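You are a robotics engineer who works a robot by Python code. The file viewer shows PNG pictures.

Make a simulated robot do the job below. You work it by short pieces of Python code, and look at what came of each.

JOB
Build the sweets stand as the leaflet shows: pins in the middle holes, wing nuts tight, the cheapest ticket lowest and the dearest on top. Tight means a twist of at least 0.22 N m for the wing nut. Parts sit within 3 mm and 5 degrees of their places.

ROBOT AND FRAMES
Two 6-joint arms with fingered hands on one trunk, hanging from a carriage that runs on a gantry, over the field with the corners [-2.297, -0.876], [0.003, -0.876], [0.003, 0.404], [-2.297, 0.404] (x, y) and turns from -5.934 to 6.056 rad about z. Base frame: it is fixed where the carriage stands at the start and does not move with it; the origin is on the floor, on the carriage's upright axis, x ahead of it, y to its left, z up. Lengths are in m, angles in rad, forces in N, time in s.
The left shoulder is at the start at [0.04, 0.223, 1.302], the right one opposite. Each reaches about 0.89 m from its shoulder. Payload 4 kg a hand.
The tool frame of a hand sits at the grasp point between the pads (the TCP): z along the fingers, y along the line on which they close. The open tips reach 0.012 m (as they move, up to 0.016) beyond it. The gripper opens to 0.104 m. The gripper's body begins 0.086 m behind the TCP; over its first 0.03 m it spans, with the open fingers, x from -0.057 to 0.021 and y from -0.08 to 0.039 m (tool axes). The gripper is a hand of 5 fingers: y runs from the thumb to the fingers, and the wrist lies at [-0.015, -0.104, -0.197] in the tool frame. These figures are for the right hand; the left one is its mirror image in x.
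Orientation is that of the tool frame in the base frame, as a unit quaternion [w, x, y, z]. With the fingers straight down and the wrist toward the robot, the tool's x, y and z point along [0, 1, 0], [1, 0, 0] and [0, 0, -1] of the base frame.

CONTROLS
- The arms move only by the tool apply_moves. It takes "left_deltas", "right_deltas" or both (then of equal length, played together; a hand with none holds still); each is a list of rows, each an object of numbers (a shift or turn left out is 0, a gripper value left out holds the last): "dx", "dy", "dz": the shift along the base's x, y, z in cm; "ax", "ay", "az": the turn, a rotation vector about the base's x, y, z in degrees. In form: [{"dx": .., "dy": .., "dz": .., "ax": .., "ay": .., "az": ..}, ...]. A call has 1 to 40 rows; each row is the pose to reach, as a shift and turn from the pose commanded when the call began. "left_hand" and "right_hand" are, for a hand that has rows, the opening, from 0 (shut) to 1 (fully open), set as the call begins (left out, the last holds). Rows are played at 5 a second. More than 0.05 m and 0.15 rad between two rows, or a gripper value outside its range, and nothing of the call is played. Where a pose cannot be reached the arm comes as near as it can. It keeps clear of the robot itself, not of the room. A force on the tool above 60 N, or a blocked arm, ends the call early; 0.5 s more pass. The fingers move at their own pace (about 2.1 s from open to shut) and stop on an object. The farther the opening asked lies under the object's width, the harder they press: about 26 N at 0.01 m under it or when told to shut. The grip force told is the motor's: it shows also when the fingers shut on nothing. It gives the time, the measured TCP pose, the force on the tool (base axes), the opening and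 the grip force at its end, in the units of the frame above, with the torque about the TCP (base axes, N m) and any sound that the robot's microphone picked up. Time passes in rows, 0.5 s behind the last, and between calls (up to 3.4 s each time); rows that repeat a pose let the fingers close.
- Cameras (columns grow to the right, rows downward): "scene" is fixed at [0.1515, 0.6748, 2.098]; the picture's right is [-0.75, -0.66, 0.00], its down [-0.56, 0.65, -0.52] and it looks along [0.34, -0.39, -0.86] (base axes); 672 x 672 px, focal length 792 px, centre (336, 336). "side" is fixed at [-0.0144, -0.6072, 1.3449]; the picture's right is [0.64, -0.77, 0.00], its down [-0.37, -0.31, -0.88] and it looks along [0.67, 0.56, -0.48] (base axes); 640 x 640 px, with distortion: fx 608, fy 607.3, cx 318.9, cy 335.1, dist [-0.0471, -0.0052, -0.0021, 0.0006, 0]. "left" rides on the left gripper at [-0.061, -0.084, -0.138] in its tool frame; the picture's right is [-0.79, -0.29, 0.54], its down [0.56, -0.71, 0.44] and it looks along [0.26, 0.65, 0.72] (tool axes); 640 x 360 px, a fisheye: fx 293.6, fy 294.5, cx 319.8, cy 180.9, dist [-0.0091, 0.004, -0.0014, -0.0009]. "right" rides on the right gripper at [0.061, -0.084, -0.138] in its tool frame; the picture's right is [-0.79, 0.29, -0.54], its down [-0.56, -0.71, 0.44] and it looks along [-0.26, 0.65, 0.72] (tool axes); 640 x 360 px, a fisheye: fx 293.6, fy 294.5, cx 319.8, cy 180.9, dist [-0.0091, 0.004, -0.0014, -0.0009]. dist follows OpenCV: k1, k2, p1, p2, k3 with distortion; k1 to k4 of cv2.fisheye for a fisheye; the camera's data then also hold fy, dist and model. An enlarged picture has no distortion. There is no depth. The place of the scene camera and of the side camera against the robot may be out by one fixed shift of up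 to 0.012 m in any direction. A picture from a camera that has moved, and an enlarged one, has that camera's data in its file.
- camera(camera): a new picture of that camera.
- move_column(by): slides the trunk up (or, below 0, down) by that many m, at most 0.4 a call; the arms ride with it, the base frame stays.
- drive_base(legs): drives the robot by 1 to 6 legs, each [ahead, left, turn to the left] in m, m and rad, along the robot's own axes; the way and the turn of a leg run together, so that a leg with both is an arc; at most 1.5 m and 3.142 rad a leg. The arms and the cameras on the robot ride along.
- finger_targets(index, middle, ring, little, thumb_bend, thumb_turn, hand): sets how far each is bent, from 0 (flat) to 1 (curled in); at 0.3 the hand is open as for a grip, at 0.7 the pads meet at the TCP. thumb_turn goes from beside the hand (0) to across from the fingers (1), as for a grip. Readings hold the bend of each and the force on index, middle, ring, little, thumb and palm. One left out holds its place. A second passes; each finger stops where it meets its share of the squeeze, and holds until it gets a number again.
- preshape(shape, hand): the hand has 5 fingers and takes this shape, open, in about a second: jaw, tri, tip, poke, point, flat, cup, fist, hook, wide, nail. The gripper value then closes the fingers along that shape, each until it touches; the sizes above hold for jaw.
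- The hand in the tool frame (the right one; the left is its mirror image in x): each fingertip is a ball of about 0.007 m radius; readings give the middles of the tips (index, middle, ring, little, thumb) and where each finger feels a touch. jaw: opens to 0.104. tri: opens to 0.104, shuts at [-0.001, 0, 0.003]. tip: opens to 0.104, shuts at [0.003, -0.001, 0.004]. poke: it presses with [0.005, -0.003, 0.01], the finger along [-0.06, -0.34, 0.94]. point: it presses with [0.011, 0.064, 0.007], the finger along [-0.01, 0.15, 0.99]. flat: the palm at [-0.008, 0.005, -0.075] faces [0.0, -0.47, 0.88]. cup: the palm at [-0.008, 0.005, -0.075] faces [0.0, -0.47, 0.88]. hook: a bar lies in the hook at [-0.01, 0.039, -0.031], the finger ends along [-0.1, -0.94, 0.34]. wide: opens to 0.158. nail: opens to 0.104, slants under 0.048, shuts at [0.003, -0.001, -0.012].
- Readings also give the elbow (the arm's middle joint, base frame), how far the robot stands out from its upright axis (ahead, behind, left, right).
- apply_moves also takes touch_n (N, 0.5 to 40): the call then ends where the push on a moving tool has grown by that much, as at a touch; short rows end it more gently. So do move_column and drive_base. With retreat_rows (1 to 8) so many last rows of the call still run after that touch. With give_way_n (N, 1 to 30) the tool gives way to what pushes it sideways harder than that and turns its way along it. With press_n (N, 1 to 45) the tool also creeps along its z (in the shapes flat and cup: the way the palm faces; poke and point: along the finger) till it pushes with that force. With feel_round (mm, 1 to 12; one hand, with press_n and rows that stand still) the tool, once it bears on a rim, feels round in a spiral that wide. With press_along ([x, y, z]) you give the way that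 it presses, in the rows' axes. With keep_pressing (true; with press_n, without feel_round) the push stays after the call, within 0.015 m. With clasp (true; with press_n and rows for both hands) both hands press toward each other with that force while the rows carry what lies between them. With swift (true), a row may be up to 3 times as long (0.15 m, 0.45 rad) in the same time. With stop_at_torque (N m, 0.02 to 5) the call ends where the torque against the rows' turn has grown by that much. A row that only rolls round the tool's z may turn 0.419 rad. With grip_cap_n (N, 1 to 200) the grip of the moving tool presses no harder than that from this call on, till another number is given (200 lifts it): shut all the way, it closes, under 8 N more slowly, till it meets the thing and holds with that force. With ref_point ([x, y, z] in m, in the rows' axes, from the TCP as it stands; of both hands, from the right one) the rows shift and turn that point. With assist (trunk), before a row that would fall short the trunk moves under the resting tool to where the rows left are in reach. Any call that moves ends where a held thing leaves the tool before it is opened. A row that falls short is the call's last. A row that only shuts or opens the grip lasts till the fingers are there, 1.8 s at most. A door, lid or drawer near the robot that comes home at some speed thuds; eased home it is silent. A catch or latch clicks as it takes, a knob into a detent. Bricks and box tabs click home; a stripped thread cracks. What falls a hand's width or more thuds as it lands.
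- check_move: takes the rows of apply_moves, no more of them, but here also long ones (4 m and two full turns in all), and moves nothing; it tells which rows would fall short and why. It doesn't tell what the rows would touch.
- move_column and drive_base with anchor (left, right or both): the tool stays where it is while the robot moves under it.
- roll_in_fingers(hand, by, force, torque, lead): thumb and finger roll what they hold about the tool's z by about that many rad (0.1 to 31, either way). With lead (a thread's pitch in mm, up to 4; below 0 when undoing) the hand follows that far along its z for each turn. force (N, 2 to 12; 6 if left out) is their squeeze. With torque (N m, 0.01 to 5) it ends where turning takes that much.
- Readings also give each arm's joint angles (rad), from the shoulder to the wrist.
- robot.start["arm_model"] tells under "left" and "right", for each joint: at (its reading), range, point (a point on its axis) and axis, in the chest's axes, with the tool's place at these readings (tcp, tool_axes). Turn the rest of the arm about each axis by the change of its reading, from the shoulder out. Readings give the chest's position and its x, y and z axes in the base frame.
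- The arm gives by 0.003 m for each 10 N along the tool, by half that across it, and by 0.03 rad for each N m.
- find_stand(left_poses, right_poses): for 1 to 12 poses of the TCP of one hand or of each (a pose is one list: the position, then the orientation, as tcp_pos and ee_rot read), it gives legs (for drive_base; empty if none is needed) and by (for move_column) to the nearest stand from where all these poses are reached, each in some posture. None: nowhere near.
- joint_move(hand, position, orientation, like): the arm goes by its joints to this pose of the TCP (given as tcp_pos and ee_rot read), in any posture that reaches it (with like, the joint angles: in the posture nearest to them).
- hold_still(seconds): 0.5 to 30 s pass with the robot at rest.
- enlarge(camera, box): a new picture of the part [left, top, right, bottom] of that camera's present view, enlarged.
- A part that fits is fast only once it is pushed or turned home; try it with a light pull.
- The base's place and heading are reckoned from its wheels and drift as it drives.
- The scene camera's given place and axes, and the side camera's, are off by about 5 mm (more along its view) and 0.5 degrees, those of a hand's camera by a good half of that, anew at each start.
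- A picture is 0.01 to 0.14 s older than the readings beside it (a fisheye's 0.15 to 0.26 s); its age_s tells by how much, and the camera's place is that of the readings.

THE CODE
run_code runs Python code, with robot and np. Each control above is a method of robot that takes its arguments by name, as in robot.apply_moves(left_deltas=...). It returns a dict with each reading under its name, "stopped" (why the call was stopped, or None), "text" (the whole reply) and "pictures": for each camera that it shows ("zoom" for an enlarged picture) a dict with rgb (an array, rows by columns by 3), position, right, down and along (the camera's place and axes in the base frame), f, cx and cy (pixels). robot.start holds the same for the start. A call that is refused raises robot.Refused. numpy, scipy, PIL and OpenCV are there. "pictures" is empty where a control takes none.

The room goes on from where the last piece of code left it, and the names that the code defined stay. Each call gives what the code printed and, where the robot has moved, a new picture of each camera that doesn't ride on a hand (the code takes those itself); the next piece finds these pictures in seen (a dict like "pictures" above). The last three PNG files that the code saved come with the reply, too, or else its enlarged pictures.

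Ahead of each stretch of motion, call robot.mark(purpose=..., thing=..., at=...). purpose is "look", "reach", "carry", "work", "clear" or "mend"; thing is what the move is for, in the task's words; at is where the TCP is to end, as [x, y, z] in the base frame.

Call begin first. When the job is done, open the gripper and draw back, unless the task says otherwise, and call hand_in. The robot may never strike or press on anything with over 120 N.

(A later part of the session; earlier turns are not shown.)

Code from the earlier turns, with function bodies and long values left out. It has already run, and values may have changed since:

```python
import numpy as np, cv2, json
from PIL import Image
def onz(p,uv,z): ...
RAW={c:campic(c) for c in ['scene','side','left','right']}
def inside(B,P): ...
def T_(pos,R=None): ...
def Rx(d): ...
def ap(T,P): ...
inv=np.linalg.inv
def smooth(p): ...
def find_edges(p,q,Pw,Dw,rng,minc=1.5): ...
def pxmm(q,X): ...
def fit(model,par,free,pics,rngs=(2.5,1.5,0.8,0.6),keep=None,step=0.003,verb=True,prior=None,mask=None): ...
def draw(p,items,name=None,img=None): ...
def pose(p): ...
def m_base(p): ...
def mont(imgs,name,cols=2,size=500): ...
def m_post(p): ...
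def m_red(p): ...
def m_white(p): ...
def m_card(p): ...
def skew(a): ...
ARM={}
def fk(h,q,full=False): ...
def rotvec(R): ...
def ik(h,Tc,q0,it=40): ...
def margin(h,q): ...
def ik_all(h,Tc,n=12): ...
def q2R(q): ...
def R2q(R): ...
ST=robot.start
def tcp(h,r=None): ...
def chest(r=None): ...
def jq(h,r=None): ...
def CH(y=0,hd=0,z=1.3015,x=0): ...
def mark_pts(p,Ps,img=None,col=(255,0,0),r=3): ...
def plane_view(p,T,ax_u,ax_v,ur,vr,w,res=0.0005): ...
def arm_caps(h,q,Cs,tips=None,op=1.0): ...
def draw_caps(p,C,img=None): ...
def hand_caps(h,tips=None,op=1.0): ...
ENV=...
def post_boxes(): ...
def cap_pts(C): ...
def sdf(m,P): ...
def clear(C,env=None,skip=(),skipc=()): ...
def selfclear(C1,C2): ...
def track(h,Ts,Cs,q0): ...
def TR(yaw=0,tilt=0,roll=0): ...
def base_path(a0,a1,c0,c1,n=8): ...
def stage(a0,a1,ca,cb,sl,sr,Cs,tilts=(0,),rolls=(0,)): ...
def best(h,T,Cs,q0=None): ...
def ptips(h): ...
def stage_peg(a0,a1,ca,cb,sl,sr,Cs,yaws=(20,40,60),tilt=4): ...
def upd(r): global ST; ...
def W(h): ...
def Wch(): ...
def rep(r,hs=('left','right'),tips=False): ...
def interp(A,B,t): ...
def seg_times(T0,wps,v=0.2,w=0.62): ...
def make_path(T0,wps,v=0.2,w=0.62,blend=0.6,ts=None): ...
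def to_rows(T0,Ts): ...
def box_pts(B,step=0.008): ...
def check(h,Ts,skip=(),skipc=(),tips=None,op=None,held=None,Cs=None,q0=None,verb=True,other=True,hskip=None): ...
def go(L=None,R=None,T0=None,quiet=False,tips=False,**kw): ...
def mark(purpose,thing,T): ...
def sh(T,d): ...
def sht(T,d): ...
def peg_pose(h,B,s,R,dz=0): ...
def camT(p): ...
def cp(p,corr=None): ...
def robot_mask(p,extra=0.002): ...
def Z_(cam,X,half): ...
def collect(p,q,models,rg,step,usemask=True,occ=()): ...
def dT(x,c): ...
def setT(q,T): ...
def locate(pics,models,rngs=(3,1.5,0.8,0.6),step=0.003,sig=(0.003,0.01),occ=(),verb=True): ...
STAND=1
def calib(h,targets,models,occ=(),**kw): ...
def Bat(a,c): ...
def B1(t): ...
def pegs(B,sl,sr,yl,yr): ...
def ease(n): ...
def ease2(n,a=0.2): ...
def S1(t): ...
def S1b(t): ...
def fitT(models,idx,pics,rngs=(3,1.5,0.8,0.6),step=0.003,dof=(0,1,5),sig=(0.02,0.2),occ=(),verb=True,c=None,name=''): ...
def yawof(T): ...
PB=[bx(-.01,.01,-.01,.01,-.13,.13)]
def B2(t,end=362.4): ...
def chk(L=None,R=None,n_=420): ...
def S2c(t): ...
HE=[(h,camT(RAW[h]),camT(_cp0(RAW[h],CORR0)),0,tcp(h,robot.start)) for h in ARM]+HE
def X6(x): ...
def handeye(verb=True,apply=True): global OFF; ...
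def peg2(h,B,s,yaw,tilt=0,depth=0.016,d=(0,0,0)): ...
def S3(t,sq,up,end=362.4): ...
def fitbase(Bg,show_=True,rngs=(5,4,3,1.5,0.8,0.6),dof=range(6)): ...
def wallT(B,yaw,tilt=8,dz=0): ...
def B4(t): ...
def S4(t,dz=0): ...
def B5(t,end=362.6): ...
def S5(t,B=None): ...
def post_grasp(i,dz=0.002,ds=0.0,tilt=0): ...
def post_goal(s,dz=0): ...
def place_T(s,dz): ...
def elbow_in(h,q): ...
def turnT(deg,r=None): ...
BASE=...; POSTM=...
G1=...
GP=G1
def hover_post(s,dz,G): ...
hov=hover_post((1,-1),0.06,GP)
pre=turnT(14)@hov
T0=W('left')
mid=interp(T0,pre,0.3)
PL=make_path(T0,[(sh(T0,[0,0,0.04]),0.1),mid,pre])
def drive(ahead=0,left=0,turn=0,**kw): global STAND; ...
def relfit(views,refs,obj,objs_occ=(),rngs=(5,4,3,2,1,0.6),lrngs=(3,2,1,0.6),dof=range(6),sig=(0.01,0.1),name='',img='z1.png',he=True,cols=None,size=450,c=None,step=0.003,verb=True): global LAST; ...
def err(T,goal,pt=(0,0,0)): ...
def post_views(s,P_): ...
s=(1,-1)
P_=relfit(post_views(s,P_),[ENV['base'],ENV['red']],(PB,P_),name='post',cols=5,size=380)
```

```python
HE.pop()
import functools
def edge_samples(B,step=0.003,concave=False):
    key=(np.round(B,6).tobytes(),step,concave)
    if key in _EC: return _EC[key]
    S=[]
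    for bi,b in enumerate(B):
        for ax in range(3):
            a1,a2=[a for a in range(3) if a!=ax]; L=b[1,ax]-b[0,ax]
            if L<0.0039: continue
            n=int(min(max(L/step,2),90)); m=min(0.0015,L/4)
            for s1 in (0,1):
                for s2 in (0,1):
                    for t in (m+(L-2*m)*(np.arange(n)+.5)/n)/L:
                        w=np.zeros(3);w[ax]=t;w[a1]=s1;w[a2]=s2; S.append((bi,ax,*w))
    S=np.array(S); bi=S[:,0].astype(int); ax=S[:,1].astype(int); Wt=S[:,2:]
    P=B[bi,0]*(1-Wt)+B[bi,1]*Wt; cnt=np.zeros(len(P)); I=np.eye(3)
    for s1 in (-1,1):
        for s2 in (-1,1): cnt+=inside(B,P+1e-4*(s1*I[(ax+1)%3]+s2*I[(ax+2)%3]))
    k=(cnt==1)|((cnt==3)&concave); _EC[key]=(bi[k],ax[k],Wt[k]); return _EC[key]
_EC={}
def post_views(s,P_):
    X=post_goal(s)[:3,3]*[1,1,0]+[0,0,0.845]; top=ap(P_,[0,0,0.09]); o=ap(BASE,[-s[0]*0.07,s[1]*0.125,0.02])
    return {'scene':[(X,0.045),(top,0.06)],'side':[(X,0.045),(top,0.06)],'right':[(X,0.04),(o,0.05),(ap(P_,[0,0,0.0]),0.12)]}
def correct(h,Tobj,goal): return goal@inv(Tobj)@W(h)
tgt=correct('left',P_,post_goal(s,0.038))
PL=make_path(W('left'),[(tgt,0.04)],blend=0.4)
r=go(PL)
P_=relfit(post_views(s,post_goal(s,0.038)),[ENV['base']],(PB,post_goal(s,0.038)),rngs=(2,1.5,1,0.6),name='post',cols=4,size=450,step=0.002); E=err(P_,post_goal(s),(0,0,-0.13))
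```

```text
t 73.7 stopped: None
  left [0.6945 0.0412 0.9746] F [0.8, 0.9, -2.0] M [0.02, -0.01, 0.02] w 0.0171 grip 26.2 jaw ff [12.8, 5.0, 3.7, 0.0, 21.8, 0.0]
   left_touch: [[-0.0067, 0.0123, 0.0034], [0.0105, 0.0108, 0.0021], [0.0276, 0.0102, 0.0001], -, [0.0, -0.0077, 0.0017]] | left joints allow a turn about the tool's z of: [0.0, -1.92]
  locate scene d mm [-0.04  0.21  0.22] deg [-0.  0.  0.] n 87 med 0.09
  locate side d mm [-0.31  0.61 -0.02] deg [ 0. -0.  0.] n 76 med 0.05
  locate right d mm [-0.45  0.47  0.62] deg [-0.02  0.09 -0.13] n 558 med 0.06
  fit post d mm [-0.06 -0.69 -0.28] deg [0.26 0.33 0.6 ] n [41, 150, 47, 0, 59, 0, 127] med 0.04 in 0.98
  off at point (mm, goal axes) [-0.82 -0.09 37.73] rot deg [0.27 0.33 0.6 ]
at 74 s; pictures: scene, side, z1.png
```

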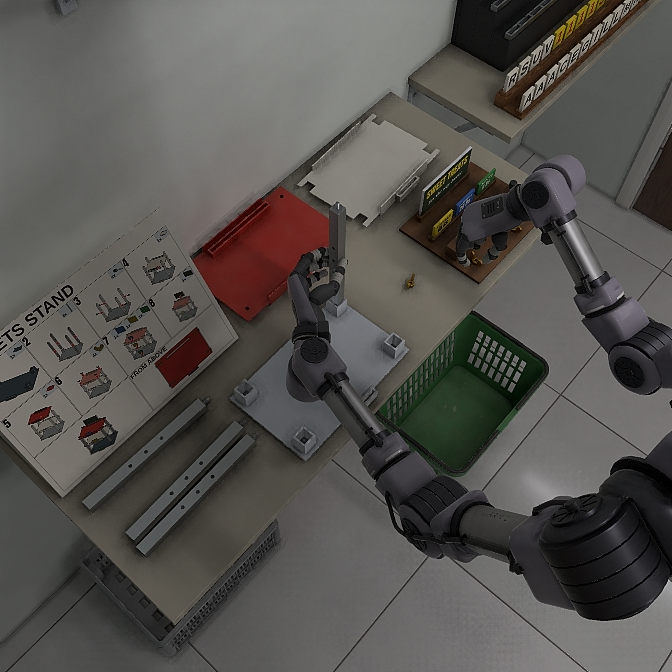

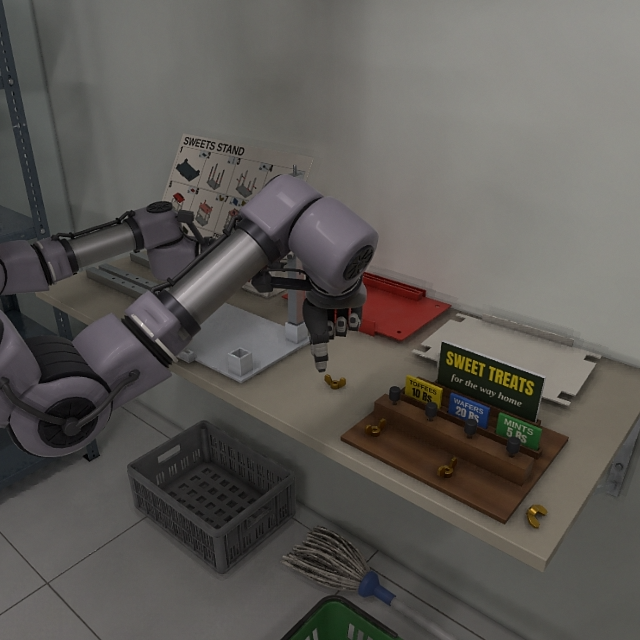

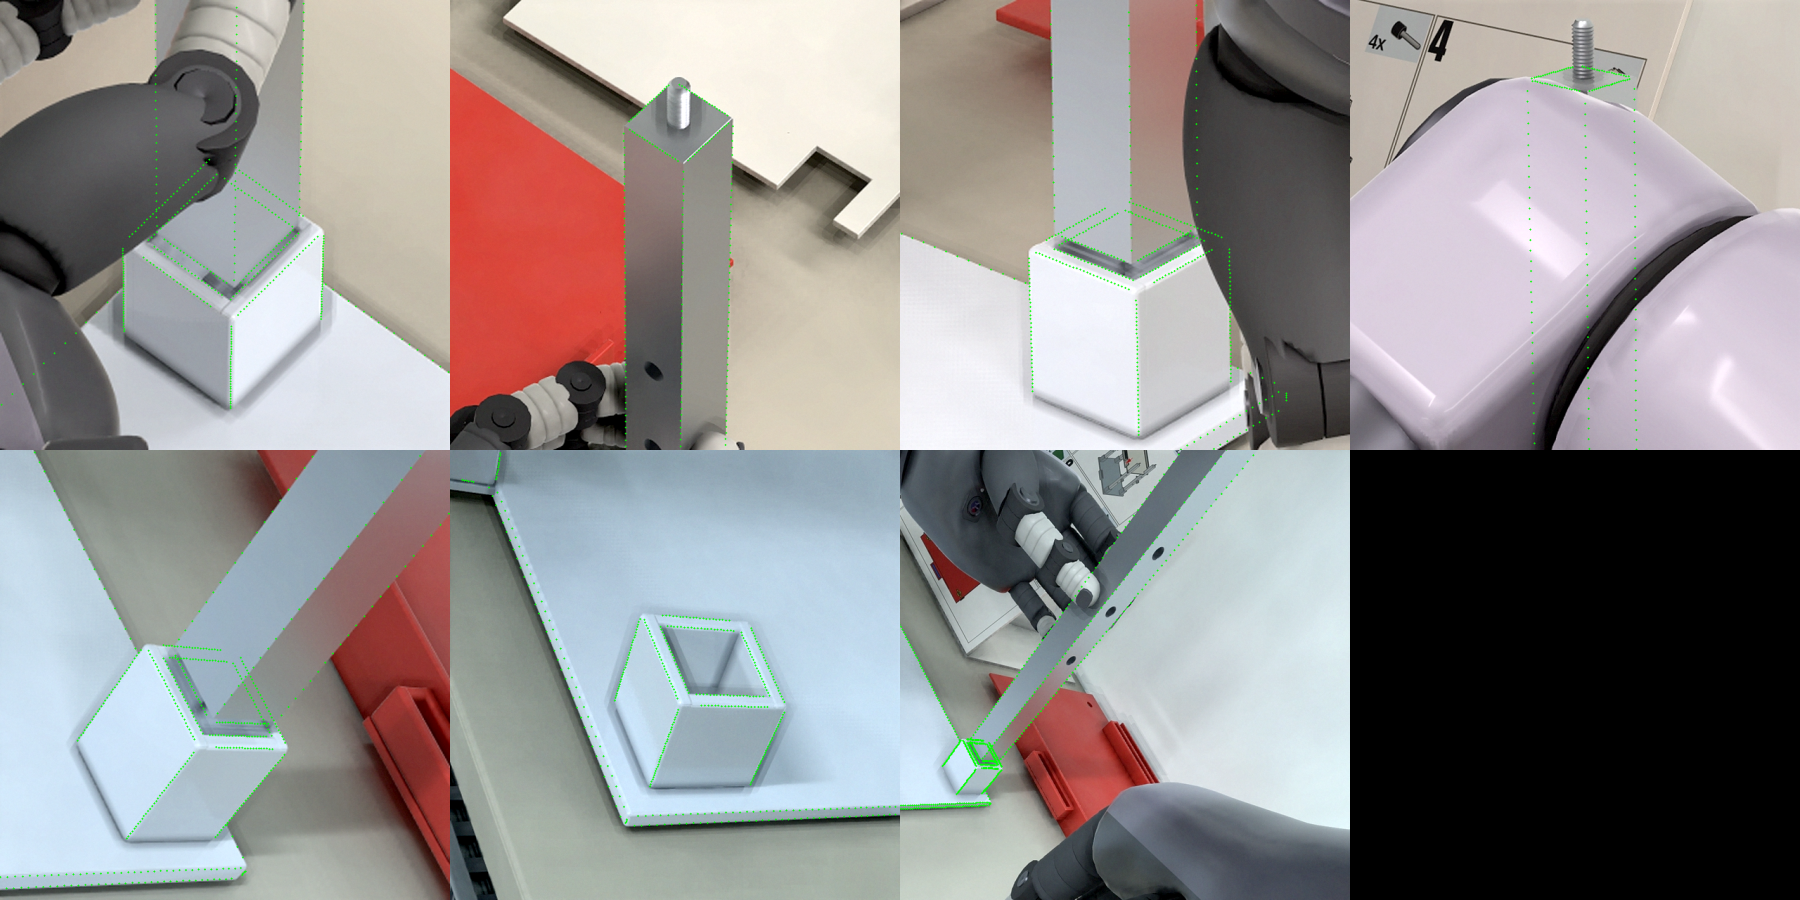

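```python
def insert_post(P_,s,touch=7):
    foot=ap(P_,[0,0,-0.13]); d=ap(post_goal(s),[0,0,-0.13])-foot; T0=W('left'); lean=P_[:3,2]
    A=sh(T0,[d[0],d[1],-0.0005]); B_=sh(T0,[d[0],d[1],-0.006]); C_=sh(T0,[d[0]-lean[0]*0.06,d[1]-lean[1]*0.06,d[2]-0.004])
    PL=[A,interp(A,B_,.5),B_]+[interp(B_,C_,t) for t in np.arange(1,8)/7]
    mark('carry','post',C_); r=go(PL,touch_n=touch); print('  sank mm %.1f of %.1f'%((T0[2,3]-W('left')[2,3])*1000,-d[2]*1000)); return r
r=insert_post(P_,s)
```

```text
t 76.1 stopped: None
  left [0.6974 0.0397 0.9362] F [-0.8, 0.1, 4.8] M [-0.02, -0.03, -0.01] w 0.017 grip 25.7 jaw ff [13.4, 5.1, 2.8, 0.1, 22.4, 0.1]
   left_touch: [[-0.0067, 0.0119, 0.0031], [0.0105, 0.0102, 0.0022], [0.0265, 0.0092, 0.0002], -, [-0.0001, -0.0096, 0.0019]] | left joints allow a turn about the tool's z of: [0.0, 0.0]
  sank mm 38.4 of 37.7
at 76 s; pictures: scene, side
```

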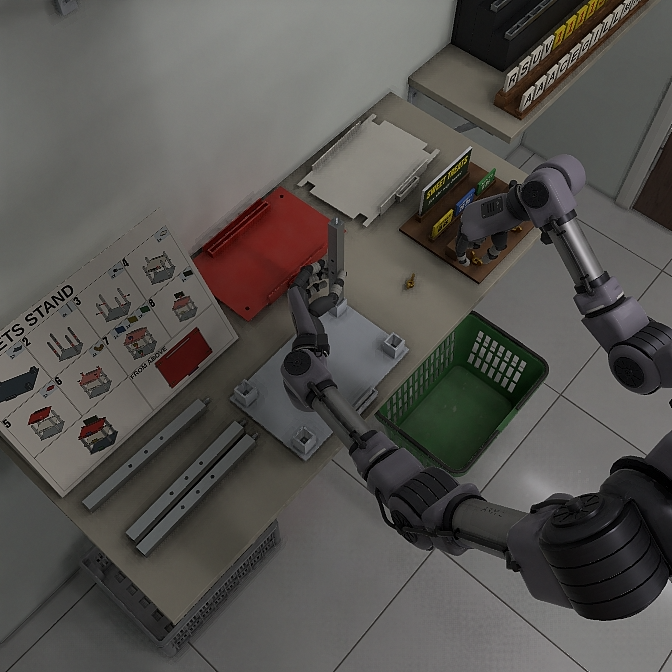

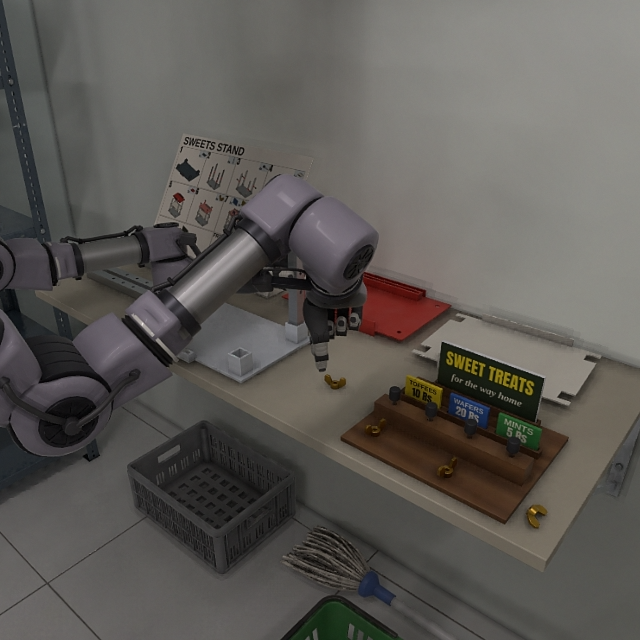

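```python
print(jq('left'),ST['chest position'],ST['trunk travel left (down, up)'])
P_=relfit(post_views(s,post_goal(s)),[ENV['base']],(PB,post_goal(s),lambda P:P[:,2]>-0.09),rngs=(2,1.5,1,0.6),name='post',img=None,step=0.002); E=err(P_,post_goal(s),(0,0,-0.13))
handeye(verb=False)
z=Z_('scene',[0.66,0.47,0.81],0.17)
for i in(2,3,4):
    T=fitT([POSTM(i)],[0],[z],rngs=(2,1,0.6),occ=[POSTM(j) for j in(2,3,4) if j!=i],name='post%d'%i); ENV['post%d'%i]=(post_boxes(),T); print(T[:3,3],np.degrees(np.arctan2(T[0,2],-T[1,2])))
Image.fromarray(draw(z,[POSTM(i) for i in(2,3,4)])).save('z1.png')
```

```text
[ 0.513  0.082  1.     1.808 -0.7   -0.194] [0.0006, 0.1136, 1.3028] [-0.475, 0.325]
  locate scene d mm [ 0.06 -0.07  0.03] deg [-0. -0.  0.] n 54 med 0.03
  locate side d mm [-0.26  0.64  0.03] deg [ 0. -0.  0.] n 77 med 0.04
  locate right d mm [-0.53  0.78  0.25] deg [-0.08  0.09 -0.1 ] n 588 med 0.06
  fit post d mm [ 1.37 -0.29  1.05] deg [0.07 0.62 0.98] n [15, 149, 32, 0, 55, 0, 113] med 0.04 in 1.00
  off at point (mm, goal axes) [-0.04 -0.15  1.06] rot deg [0.07 0.62 0.98]
  mounts L [ 0.8 -0.1 -3.1] [-0.05 -0.14 -0.12] R [ 1.3  1.4 -2.3] [-0.23  0.01 -0.16]
  stand 0 off at centre [ 2.1  2.  -0.9] [ 0.08 -0.03 -0.13]
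  stand 1 off at centre [ 2.6  1.9 -0.9] [ 0.08 -0.03 -0.11]
  stand 2 off at centre [ 2.4  2.3 -0.9] [ 0.08 -0.03 -0.22]
  fit post2 d mm [ 0.06 -0.08  0.  ] deg [0.   0.   0.04] n [231] med 0.06 in 1.00
[0.6268 0.4712 0.8092] 1.1534292178697287
  fit post3 d mm [-0.01 -0.02  0.  ] deg [ 0.  0. -0.] n [279] med 0.04 in 1.00
[0.6588 0.467  0.8092] 1.7153349661935728
  fit post4 d mm [-0.01 -0.01  0.  ] deg [0. 0. 0.] n [252] med 0.05 in 1.00
[0.746  0.4803 0.8092] -1.3171279304311159
at 76 s; pictures: z1.png
```

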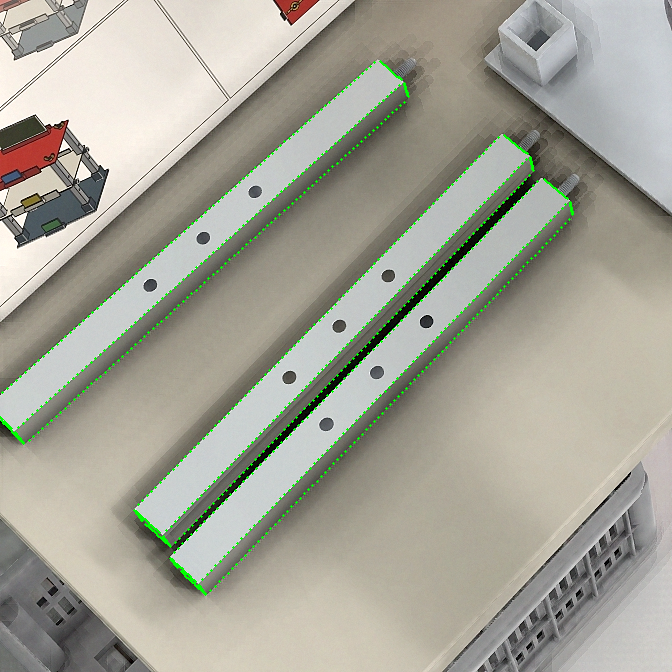

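```python
T0=W('left'); mark('work','post',T0)
r=go([sh(T0,[0,0,-d]) for d in(0.003,0.006,0.008)],touch_n=18); print([l for l in r['text'].split('\n') if 'sound' in l or 'click' in l])
P_=relfit(post_views(s,post_goal(s)),[ENV['base']],(PB,post_goal(s),lambda P:P[:,2]>-0.09),rngs=(2,1.5,1,0.6),name='post',img=None,step=0.002,verb=False,he=False); E=err(P_,post_goal(s),(0,0,-0.13))
Image.fromarray(draw(LAST[4],[ENV['base'],(PB,P_)])).save('z1.png')
```

```text
t 77.2 stopped: None
  left [0.6992 0.041  0.9325] F [-4.1, 1.0, 16.8] M [0.0, -0.06, -0.1] w 0.017 grip 26.0 jaw ff [12.5, 4.7, 2.1, 0.0, 27.6, 0.0]
   left_touch: [[-0.0067, 0.0119, 0.0042], [0.0105, 0.0097, 0.0017], [0.0276, 0.0087, -0.0012], -, [-0.0029, -0.0092, 0.0018]] | left joints allow a turn about the tool's z of: [0.0, 0.0]
[]
  fit post d mm [ 2.65 -0.54  1.27] deg [0.21 1.22 0.25] n [18, 153, 32, 0, 52, 0, 118] med 0.03 in 0.99
  off at point (mm, goal axes) [-0.13 -0.07  1.3 ] rot deg [0.22 1.22 0.25]
at 77 s; pictures: scene, side, z1.png
```

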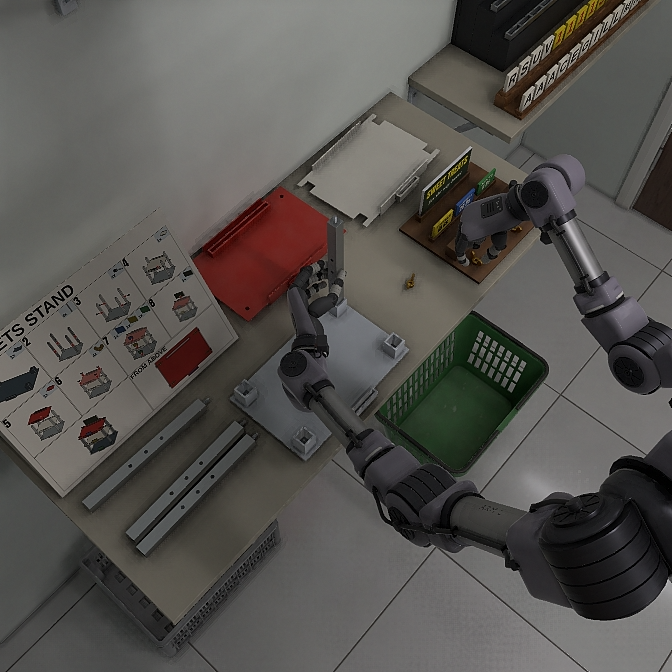

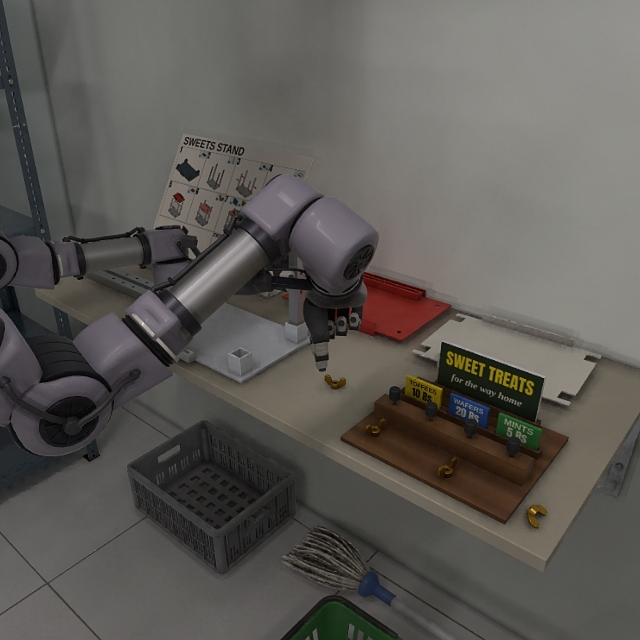

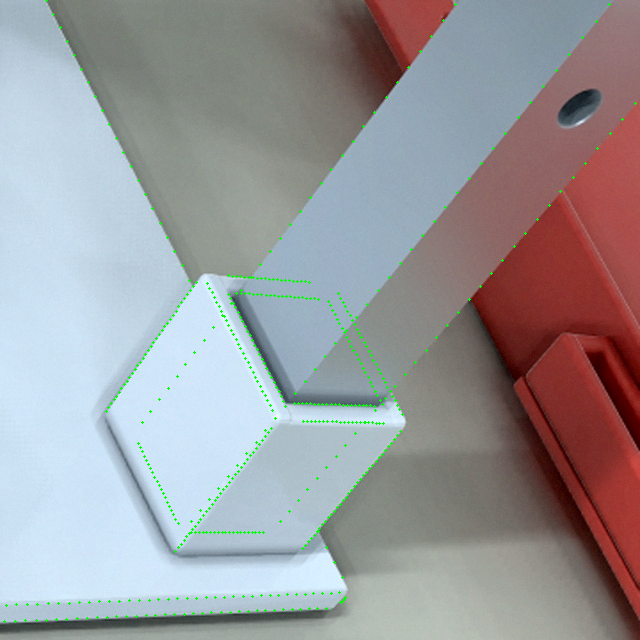

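```python
def post_goal(s,dz=0): return BASE@T_([s[0]*0.07,s[1]*0.125,0.131+dz])
ENV['P+-']=(post_boxes(),post_goal((1,-1)))
g=post_grasp(2,0.0052); gap=ap(g,[0,0.0147,0]); print(gap)
g_in=sht(g,[0,0.0147-0.048,0]); hv=sh(g_in,[0,0,0.03])
T0=W('left'); A=sh(T0,[0,0.002,0.006]); B_=sh(T0,[-0.002,0.07,0.012]); M=interp(B_,hv,0.55); M[2,3]=0.95
PL=make_path(T0,[(A,0.02),(B_,0.14),M,sh(hv,[0,0,0.03]),(hv,0.1)]); check('left',PL[2:],op=0.8)
if chk(PL):
    mark('clear','post',B_)
    r=go(PL[:5],left_hand=0.8,quiet=True) if False else None
    mark('reach','post',g)
    r=go(PL,T0={'left':sh(T0,[0,0,-0.004])},left_hand=0.8,tips=True)
    print(ap(W('left'),ST['left_fingertips']))
    lp=calib('left',[(g[:3,3]+[0,-0.09,0],0.07),(ap(BASE,[0.07,0.125,0.02]),0.05),(g[:3,3]+[0.015,0,0.02],0.05)],[ENV['base']]+[POSTM(i) for i in(2,3,4)],rngs=(4,3,2,1.5,1,0.6),sig=(0.01,0.02))
    mont([draw(p,[ENV['base']]+[POSTM(i) for i in(2,3,4)]) for p in lp+[Z_('side',g[:3,3]+[0.01,0,0.03],0.06)]],'z1.png',2,560)
```

```text
[0.6415 0.4715 0.8144]
  left 20 rows; margin 0.51 maxdq 0.17 clear (0.0148, 'post2', 't1', 19) self (0.1848, 't4', 'f0', 0) held (9,) q [-0.01  0.61  1.71  0.38 -1.07  0.4 ]
  check_move: every row is in reach
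t 82.0 stopped: None
  left [0.59   0.4707 0.8404] F [-0.4, -0.4, -0.7] M [0.0, 0.01, 0.0] w 0.0843 grip 0.0 jaw ff [0.0, 0.0, 0.1, 0.0, 0.1, 0.1]
   tips [[-0.0095, 0.049, 0.0038], [0.0096, 0.0489, 0.0038], [0.0303, 0.0492, 0.0008], [0.0524, 0.043, -0.0134], [0.0003, -0.0497, 0.0034]] bend [0.38, 0.38, 0.38, 0.41, 0.38, 0.98]
   left joints allow a turn about the tool's z of: [2.269, -2.967]
[[0.6393 0.4626 0.8368]
 [0.6386 0.4817 0.8371]
 [0.6384 0.5024 0.8403]
 [0.6315 0.5241 0.8548]
 [0.5403 0.4697 0.8367]]
  locate left d mm [-1.13 -2.27  3.09] deg [-0.24  0.06  0.09] n 569 med 0.07
at 82 s; pictures: scene, side, z1.png
```

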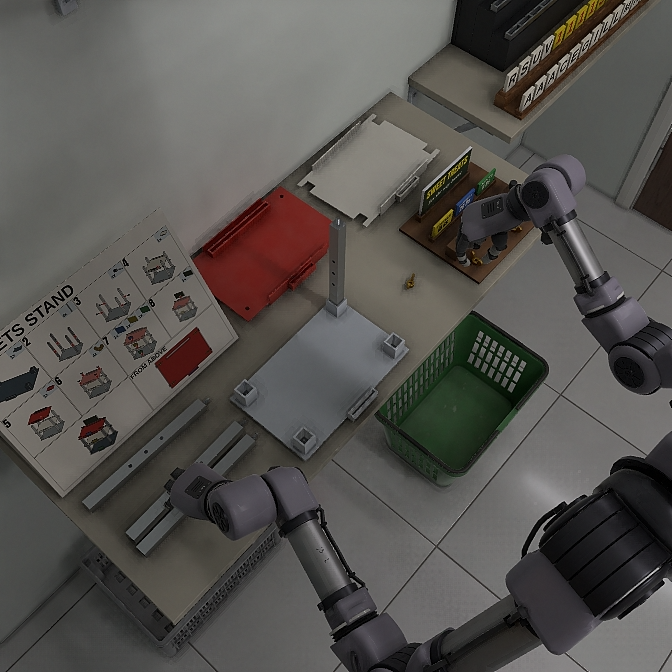

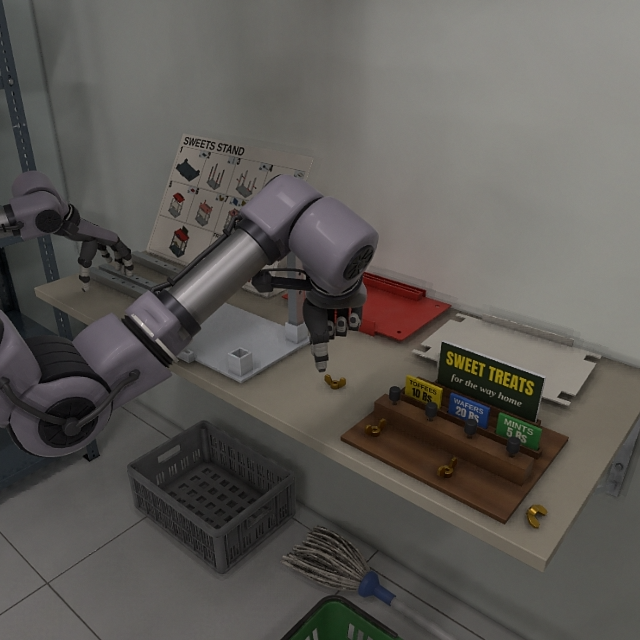

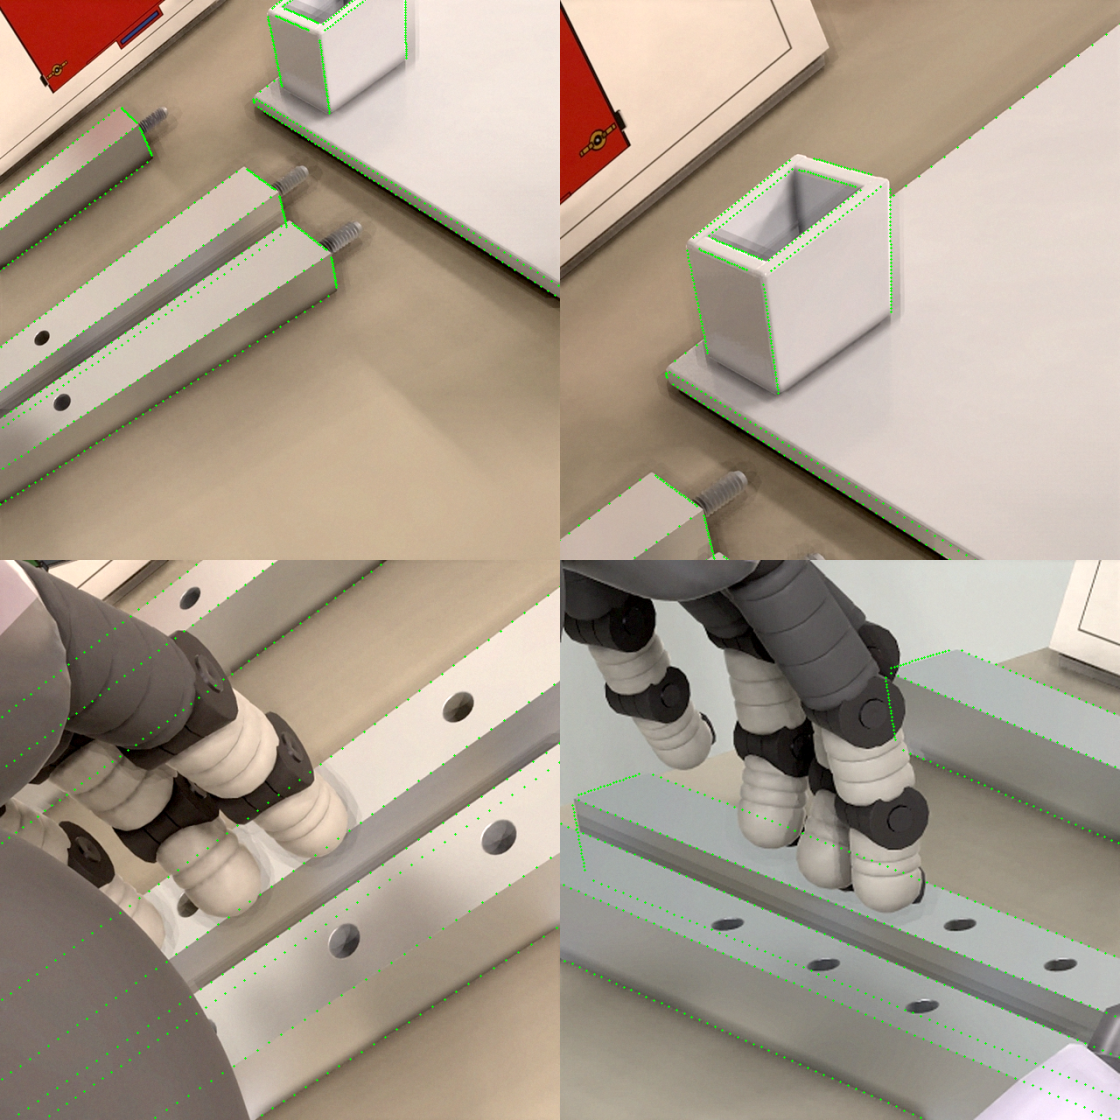

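```python
HE.pop()
T0=W('left'); z0=T0[2,3]; e=g[:3,1]
def at_(dx,z): return T_(T0[:3,3]*[1,1,0]+e*dx+[0,0.001,z],g[:3,:3])
PL=[at_(0.0015,z0-0.004),at_(0.0025,0.829),at_(0.0015,0.8245),at_(-0.002,0.8205),at_(-0.006,0.8165),at_(-0.011,0.8145),at_(-0.016,0.814)]
r=go(PL,touch_n=12,tips=True); C=PL[-1]
if r['stopped'] is None and r['left_force'][2]<3:
    PL=[sh(C,e*d) for d in(0.003,0.007,0.011,0.015,0.018,0.02,0.02,0.02)]
    r=go(PL,T0={'left':C},left_hand=0.0,tips=True)
    T=W('left')@GP; T[2,3]=0.8092
    zs=[Z_('left',T[:3,3]+[0,-0.08,0],0.07),Z_('scene',[0.63,0.47,0.81],0.17)]
    T=fitT([(PB,T_(T[:3,3],ENV['post2'][1][:3,:3]))],[0],zs,rngs=(5,4,3,2,1,0.6),occ=[POSTM(3),ENV['base']],dof=(0,1,5),name='post2'); G2=inv(W('left'))@T; print(G2)
    T3=fitT([POSTM(3)],[0],zs,rngs=(5,4,3,2,1,0.6),occ=[(PB,T)],dof=(0,1,5),name='post3'); ENV['post3']=(post_boxes(),T3)
    mont([draw(z,[(PB,T),POSTM(3)]) for z in zs],'z1.png',2,640)
```

```text
t 84.0 stopped: None
  left [0.574  0.4721 0.814 ] F [0.7, 0.0, -0.5] M [0.01, -0.01, -0.01] w 0.0839 grip 0.0 jaw ff [0.5, 0.2, 0.0, 0.1, 0.0, 0.1]
   tips [[-0.0095, 0.049, 0.0038], [0.0096, 0.0489, 0.0038], [0.0303, 0.0492, 0.0008], [0.0524, 0.043, -0.0134], [0.0003, -0.0497, 0.0034]] bend [0.38, 0.38, 0.38, 0.41, 0.38, 0.98]
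   left_touch: [[-0.0102, 0.0421, 0.0037], -, -, -, -] | left joints allow a turn about the tool's z of: [2.269, -2.967]
t 86.0 stopped: None
  left [0.5945 0.4715 0.8141] F [0.5, -0.1, 0.1] M [-0.01, -0.01, -0.02] w 0.0469 grip 0.1 jaw ff [0.5, 0.5, 0.0, 0.0, 0.0, 0.0]
   tips [[-0.0093, 0.0471, 0.0036], [0.0101, 0.0214, 0.004], [0.0283, 0.0199, 0.0007], [0.0467, 0.0181, -0.0124], [-0.0001, -0.0278, 0.0032]] bend [0.39, 0.59, 0.6, 0.62, 0.53, 1.0]
   left_touch: [[-0.0104, 0.0554, -0.0056], [0.0106, 0.0147, 0.0044], -, -, -] | left joints allow a turn about the tool's z of: [1.92, -2.618]
  fit post2 d mm [-0.47 -1.49  0.  ] deg [0.   0.   1.03] n [4, 39] med 0.13 in 0.85
[[ 0.022   0.0028 -0.9998 -0.0008]
 [ 0.9998 -0.0037  0.022   0.0004]
 [-0.0036 -1.     -0.0028  0.0049]
 [ 0.      0.      0.      1.    ]]
  fit post3 d mm [ 1.84 -0.15  0.  ] deg [0.   0.   0.49] n [22, 153] med 0.05 in 0.90
at 86 s; pictures: scene, side, z1.png
```

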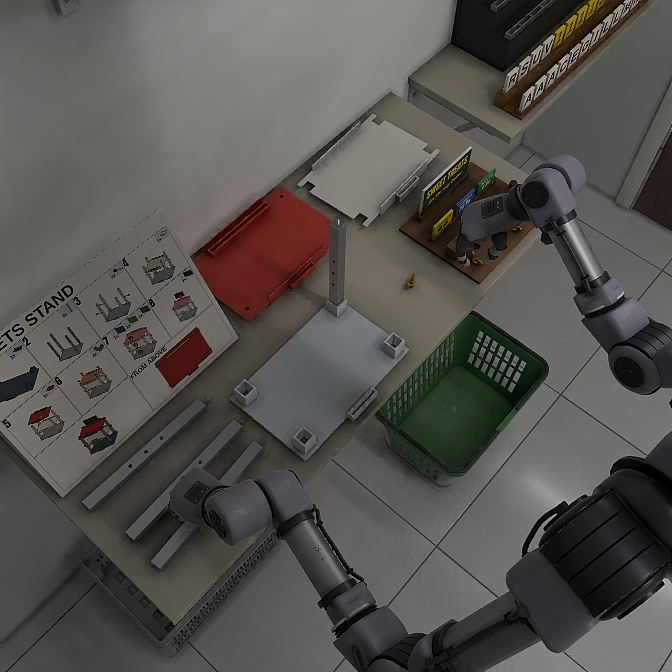

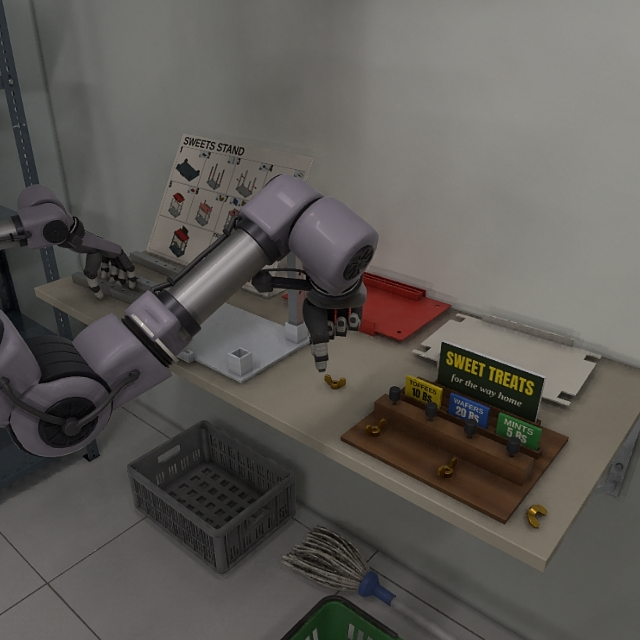

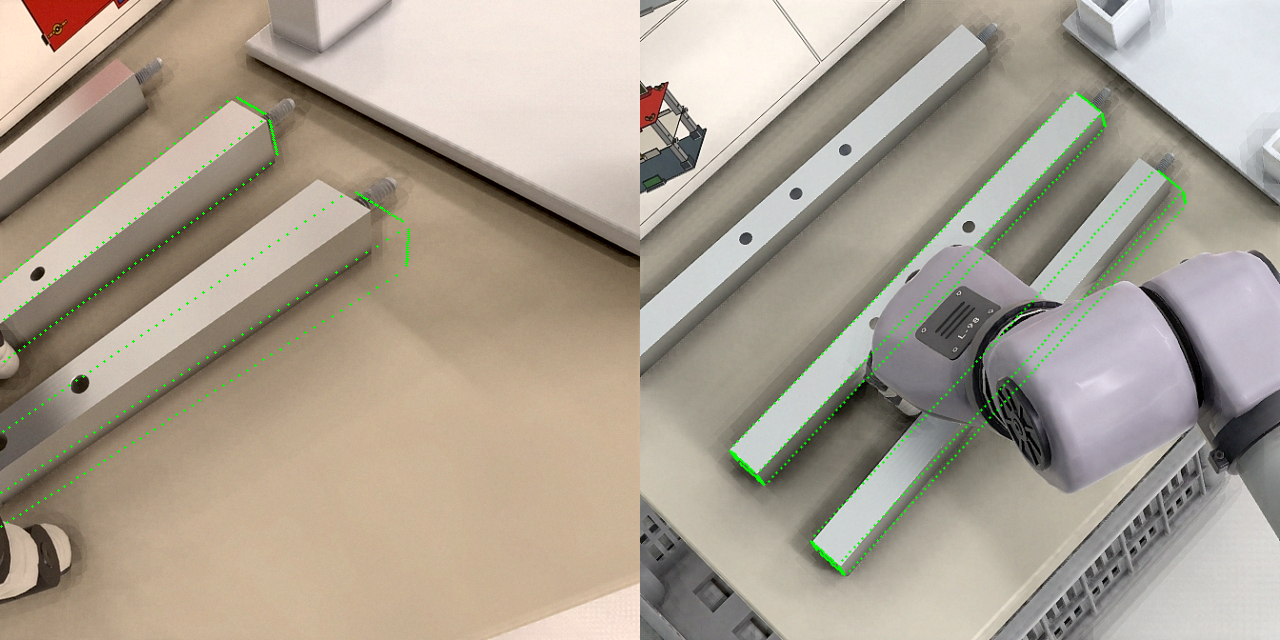

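```python
T0=W('left')
r=go([sh(T0,-e*d) for d in(0.002,0.003,0.003,0.003,0.003,0.003)],left_hand=0.0,tips=True)
```

```text
t 88.2 stopped: None
  left [0.5919 0.4707 0.8148] F [0.3, 0.1, 2.2] M [0.05, -0.06, -0.01] w 0.021 grip 25.1 jaw ff [4.5, 15.4, 0.1, 0.0, 20.3, 0.0]
   tips [[-0.0084, 0.0277, 0.0037], [0.0097, 0.0235, 0.0055], [0.0278, 0.0212, 0.0002], [0.0483, 0.0227, -0.0119], [-0.0022, -0.0033, 0.0012]] bend [0.54, 0.57, 0.59, 0.58, 0.72, 1.0]
   left_touch: [[-0.0087, 0.0235, 0.0022], [0.0088, 0.019, 0.0041], -, -, [-0.0013, 0.0012, 0.0013]] | left joints allow a turn about the tool's z of: [1.92, -2.618]
at 88 s; pictures: scene, side
```

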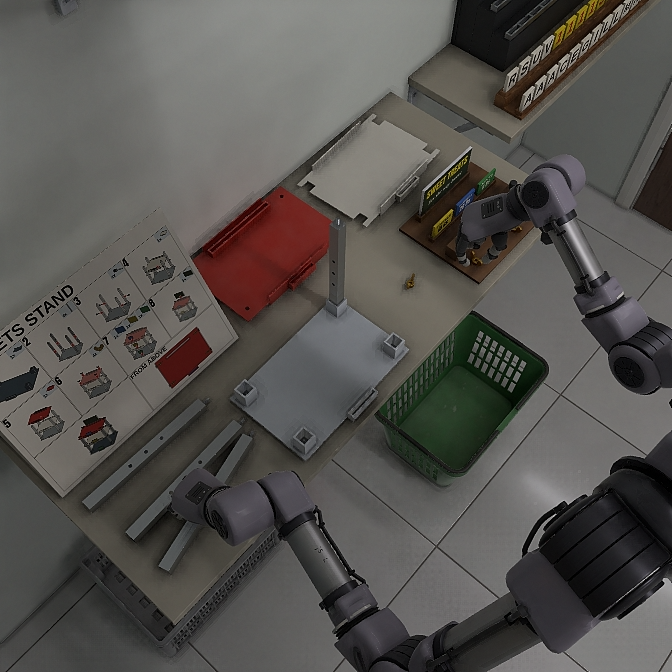

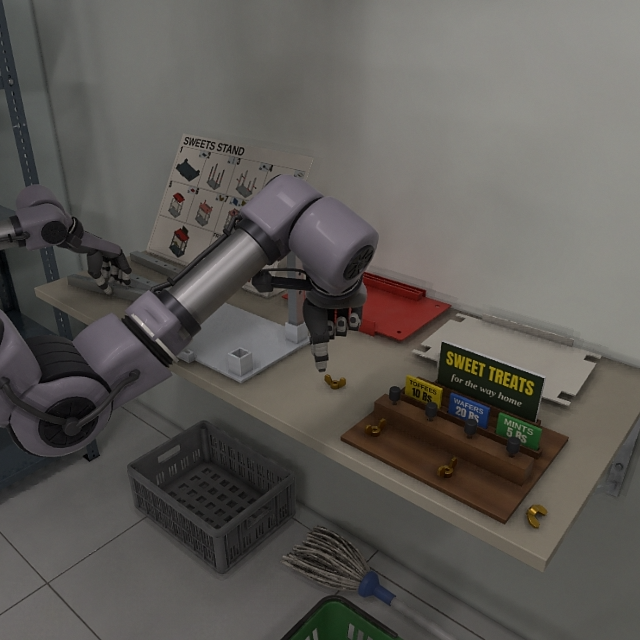

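```python
zs=[Z_('scene',[0.63,0.47,0.81],0.17)]; S=cp(RAW['scene'])
a=onz(S,(165,565),0.8192); b=onz(S,(247,436),0.8192); d=a-b; yaw=np.degrees(np.arctan2(-d[0],d[1])); c=(a+b)/2; print(c,yaw,np.linalg.norm(d))
T=pose(dict(x=c[0],y=c[1],z=0.8092,yaw=yaw,rx=90))
T=fitT([(PB,T)],[0],zs,rngs=(5,4,3,2,1,0.6),occ=[POSTM(3),ENV['base']],dof=(0,1,5),name='post2'); ENV['post2']=(post_boxes(),T)
T3=fitT([POSTM(3)],[0],zs,rngs=(5,4,3,2,1,0.6),occ=[(PB,T)],dof=(0,1,5),name='post3'); ENV['post3']=(post_boxes(),T3)
Image.fromarray(draw(zs[0],[(PB,T),POSTM(3)])).save('z1.png'); print(inv(W('left'))@T)
g=sht(post_grasp(2,0.0052),[0,-0.001,0]); print(g[:3,3],W('left')[:3,3])
```

```text
[0.6064 0.4671 0.8192] 13.44301269812726 0.2531789408580163
  fit post2 d mm [-1.35  2.18  0.  ] deg [0.   0.   0.04] n [91] med 0.08 in 0.90
  fit post3 d mm [ 0.18 -0.02  0.  ] deg [0.   0.   0.05] n [179] med 0.04 in 0.99
[[ 0.2175  0.0042 -0.9761 -0.0016]
 [ 0.9761 -0.0022  0.2175  0.0131]
 [-0.0013 -1.     -0.0045  0.0056]
 [ 0.      0.      0.      1.    ]]
[0.604  0.4691 0.8144] [0.5919 0.4707 0.8148]
at 88 s; pictures: z1.png
```

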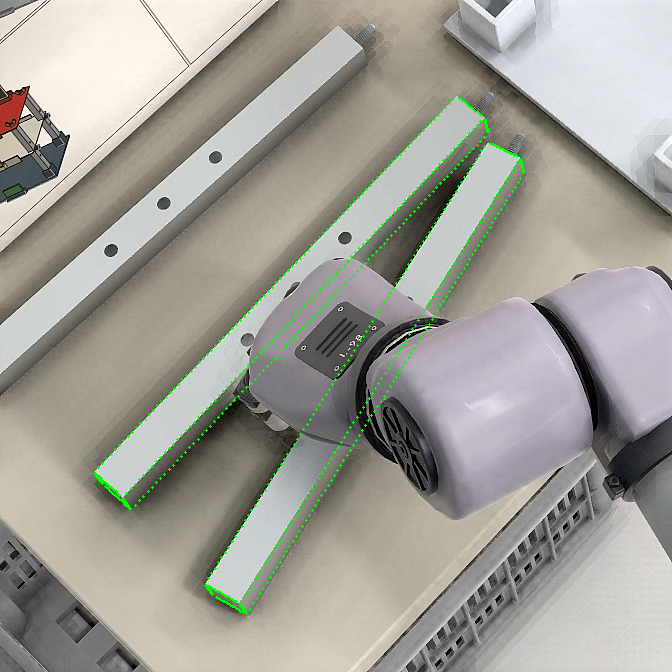

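```python
T0=W('left'); PL=[interp(T0,g,t) for t in(0.3,0.65,0.9,1)]
mark('mend','post',g)
r=go(PL,left_hand=0.29,tips=True)
r=upd(robot.apply_moves(left_deltas=[{}],left_hand=0.0)); rep(r,['left'],True)
zs=[Z_('scene',[0.63,0.47,0.81],0.17)]
T=fitT([(PB,T)],[0],zs,rngs=(8,6,5,4,3,2,1,0.6),occ=[POSTM(3),ENV['base']],dof=(0,1,5),name='post2'); GP=inv(W('left'))@T; print(GP)
Image.fromarray(draw(zs[0],[(PB,T),POSTM(3)])).save('z1.png')
```

```text
t 89.5 stopped: None
  left [0.6031 0.4697 0.8124] F [-0.2, 0.2, -0.5] M [-0.02, 0.04, -0.01] w 0.0285 grip 0.0 jaw ff [0.1, 0.1, 0.0, 0.0, 0.5, 0.0]
   tips [[-0.008, 0.0304, 0.0044], [0.01, 0.0268, 0.0048], [0.0276, 0.0266, -0.0001], [0.0484, 0.0253, -0.0121], [-0.002, -0.0092, 0.0008]] bend [0.52, 0.54, 0.56, 0.57, 0.63, 1.0]
   left_touch: [-, -, -, -, [-0.0012, -0.0021, 0.0014]] | left joints allow a turn about the tool's z of: [1.92, -2.269]
t 91.2 stopped: None
  left [0.6033 0.4696 0.8123] F [0.4, 0.4, -0.1] M [0.02, 0.01, -0.01] w 0.0178 grip 26.0 jaw ff [15.1, 4.8, 3.1, 0.2, 22.8, 0.1]
   tips [[-0.0069, 0.0175, 0.0039], [0.0099, 0.0179, 0.0027], [0.0269, 0.0172, -0.0004], [0.0454, 0.0148, -0.0124], [0.0014, -0.0115, 0.002]] bend [0.62, 0.62, 0.62, 0.65, 0.66, 1.0]
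   left_touch: [[-0.0063, 0.0141, 0.0042], [0.01, 0.013, 0.0027], [0.0272, 0.0131, 0.0001], -, [0.0009, -0.0055, 0.0016]] | left joints allow a turn about the tool's z of: [1.92, -2.269]
  fit post2 d mm [3.52 0.58 0.  ] deg [0.   0.   2.62] n [105] med 0.05 in 0.98
[[ 0.0437 -0.0029 -0.999  -0.001 ]
 [ 0.999  -0.0011  0.0437  0.0051]
 [-0.0012 -1.      0.0028  0.0031]
 [ 0.      0.      0.      1.    ]]
at 91 s; pictures: scene, side, z1.png
```

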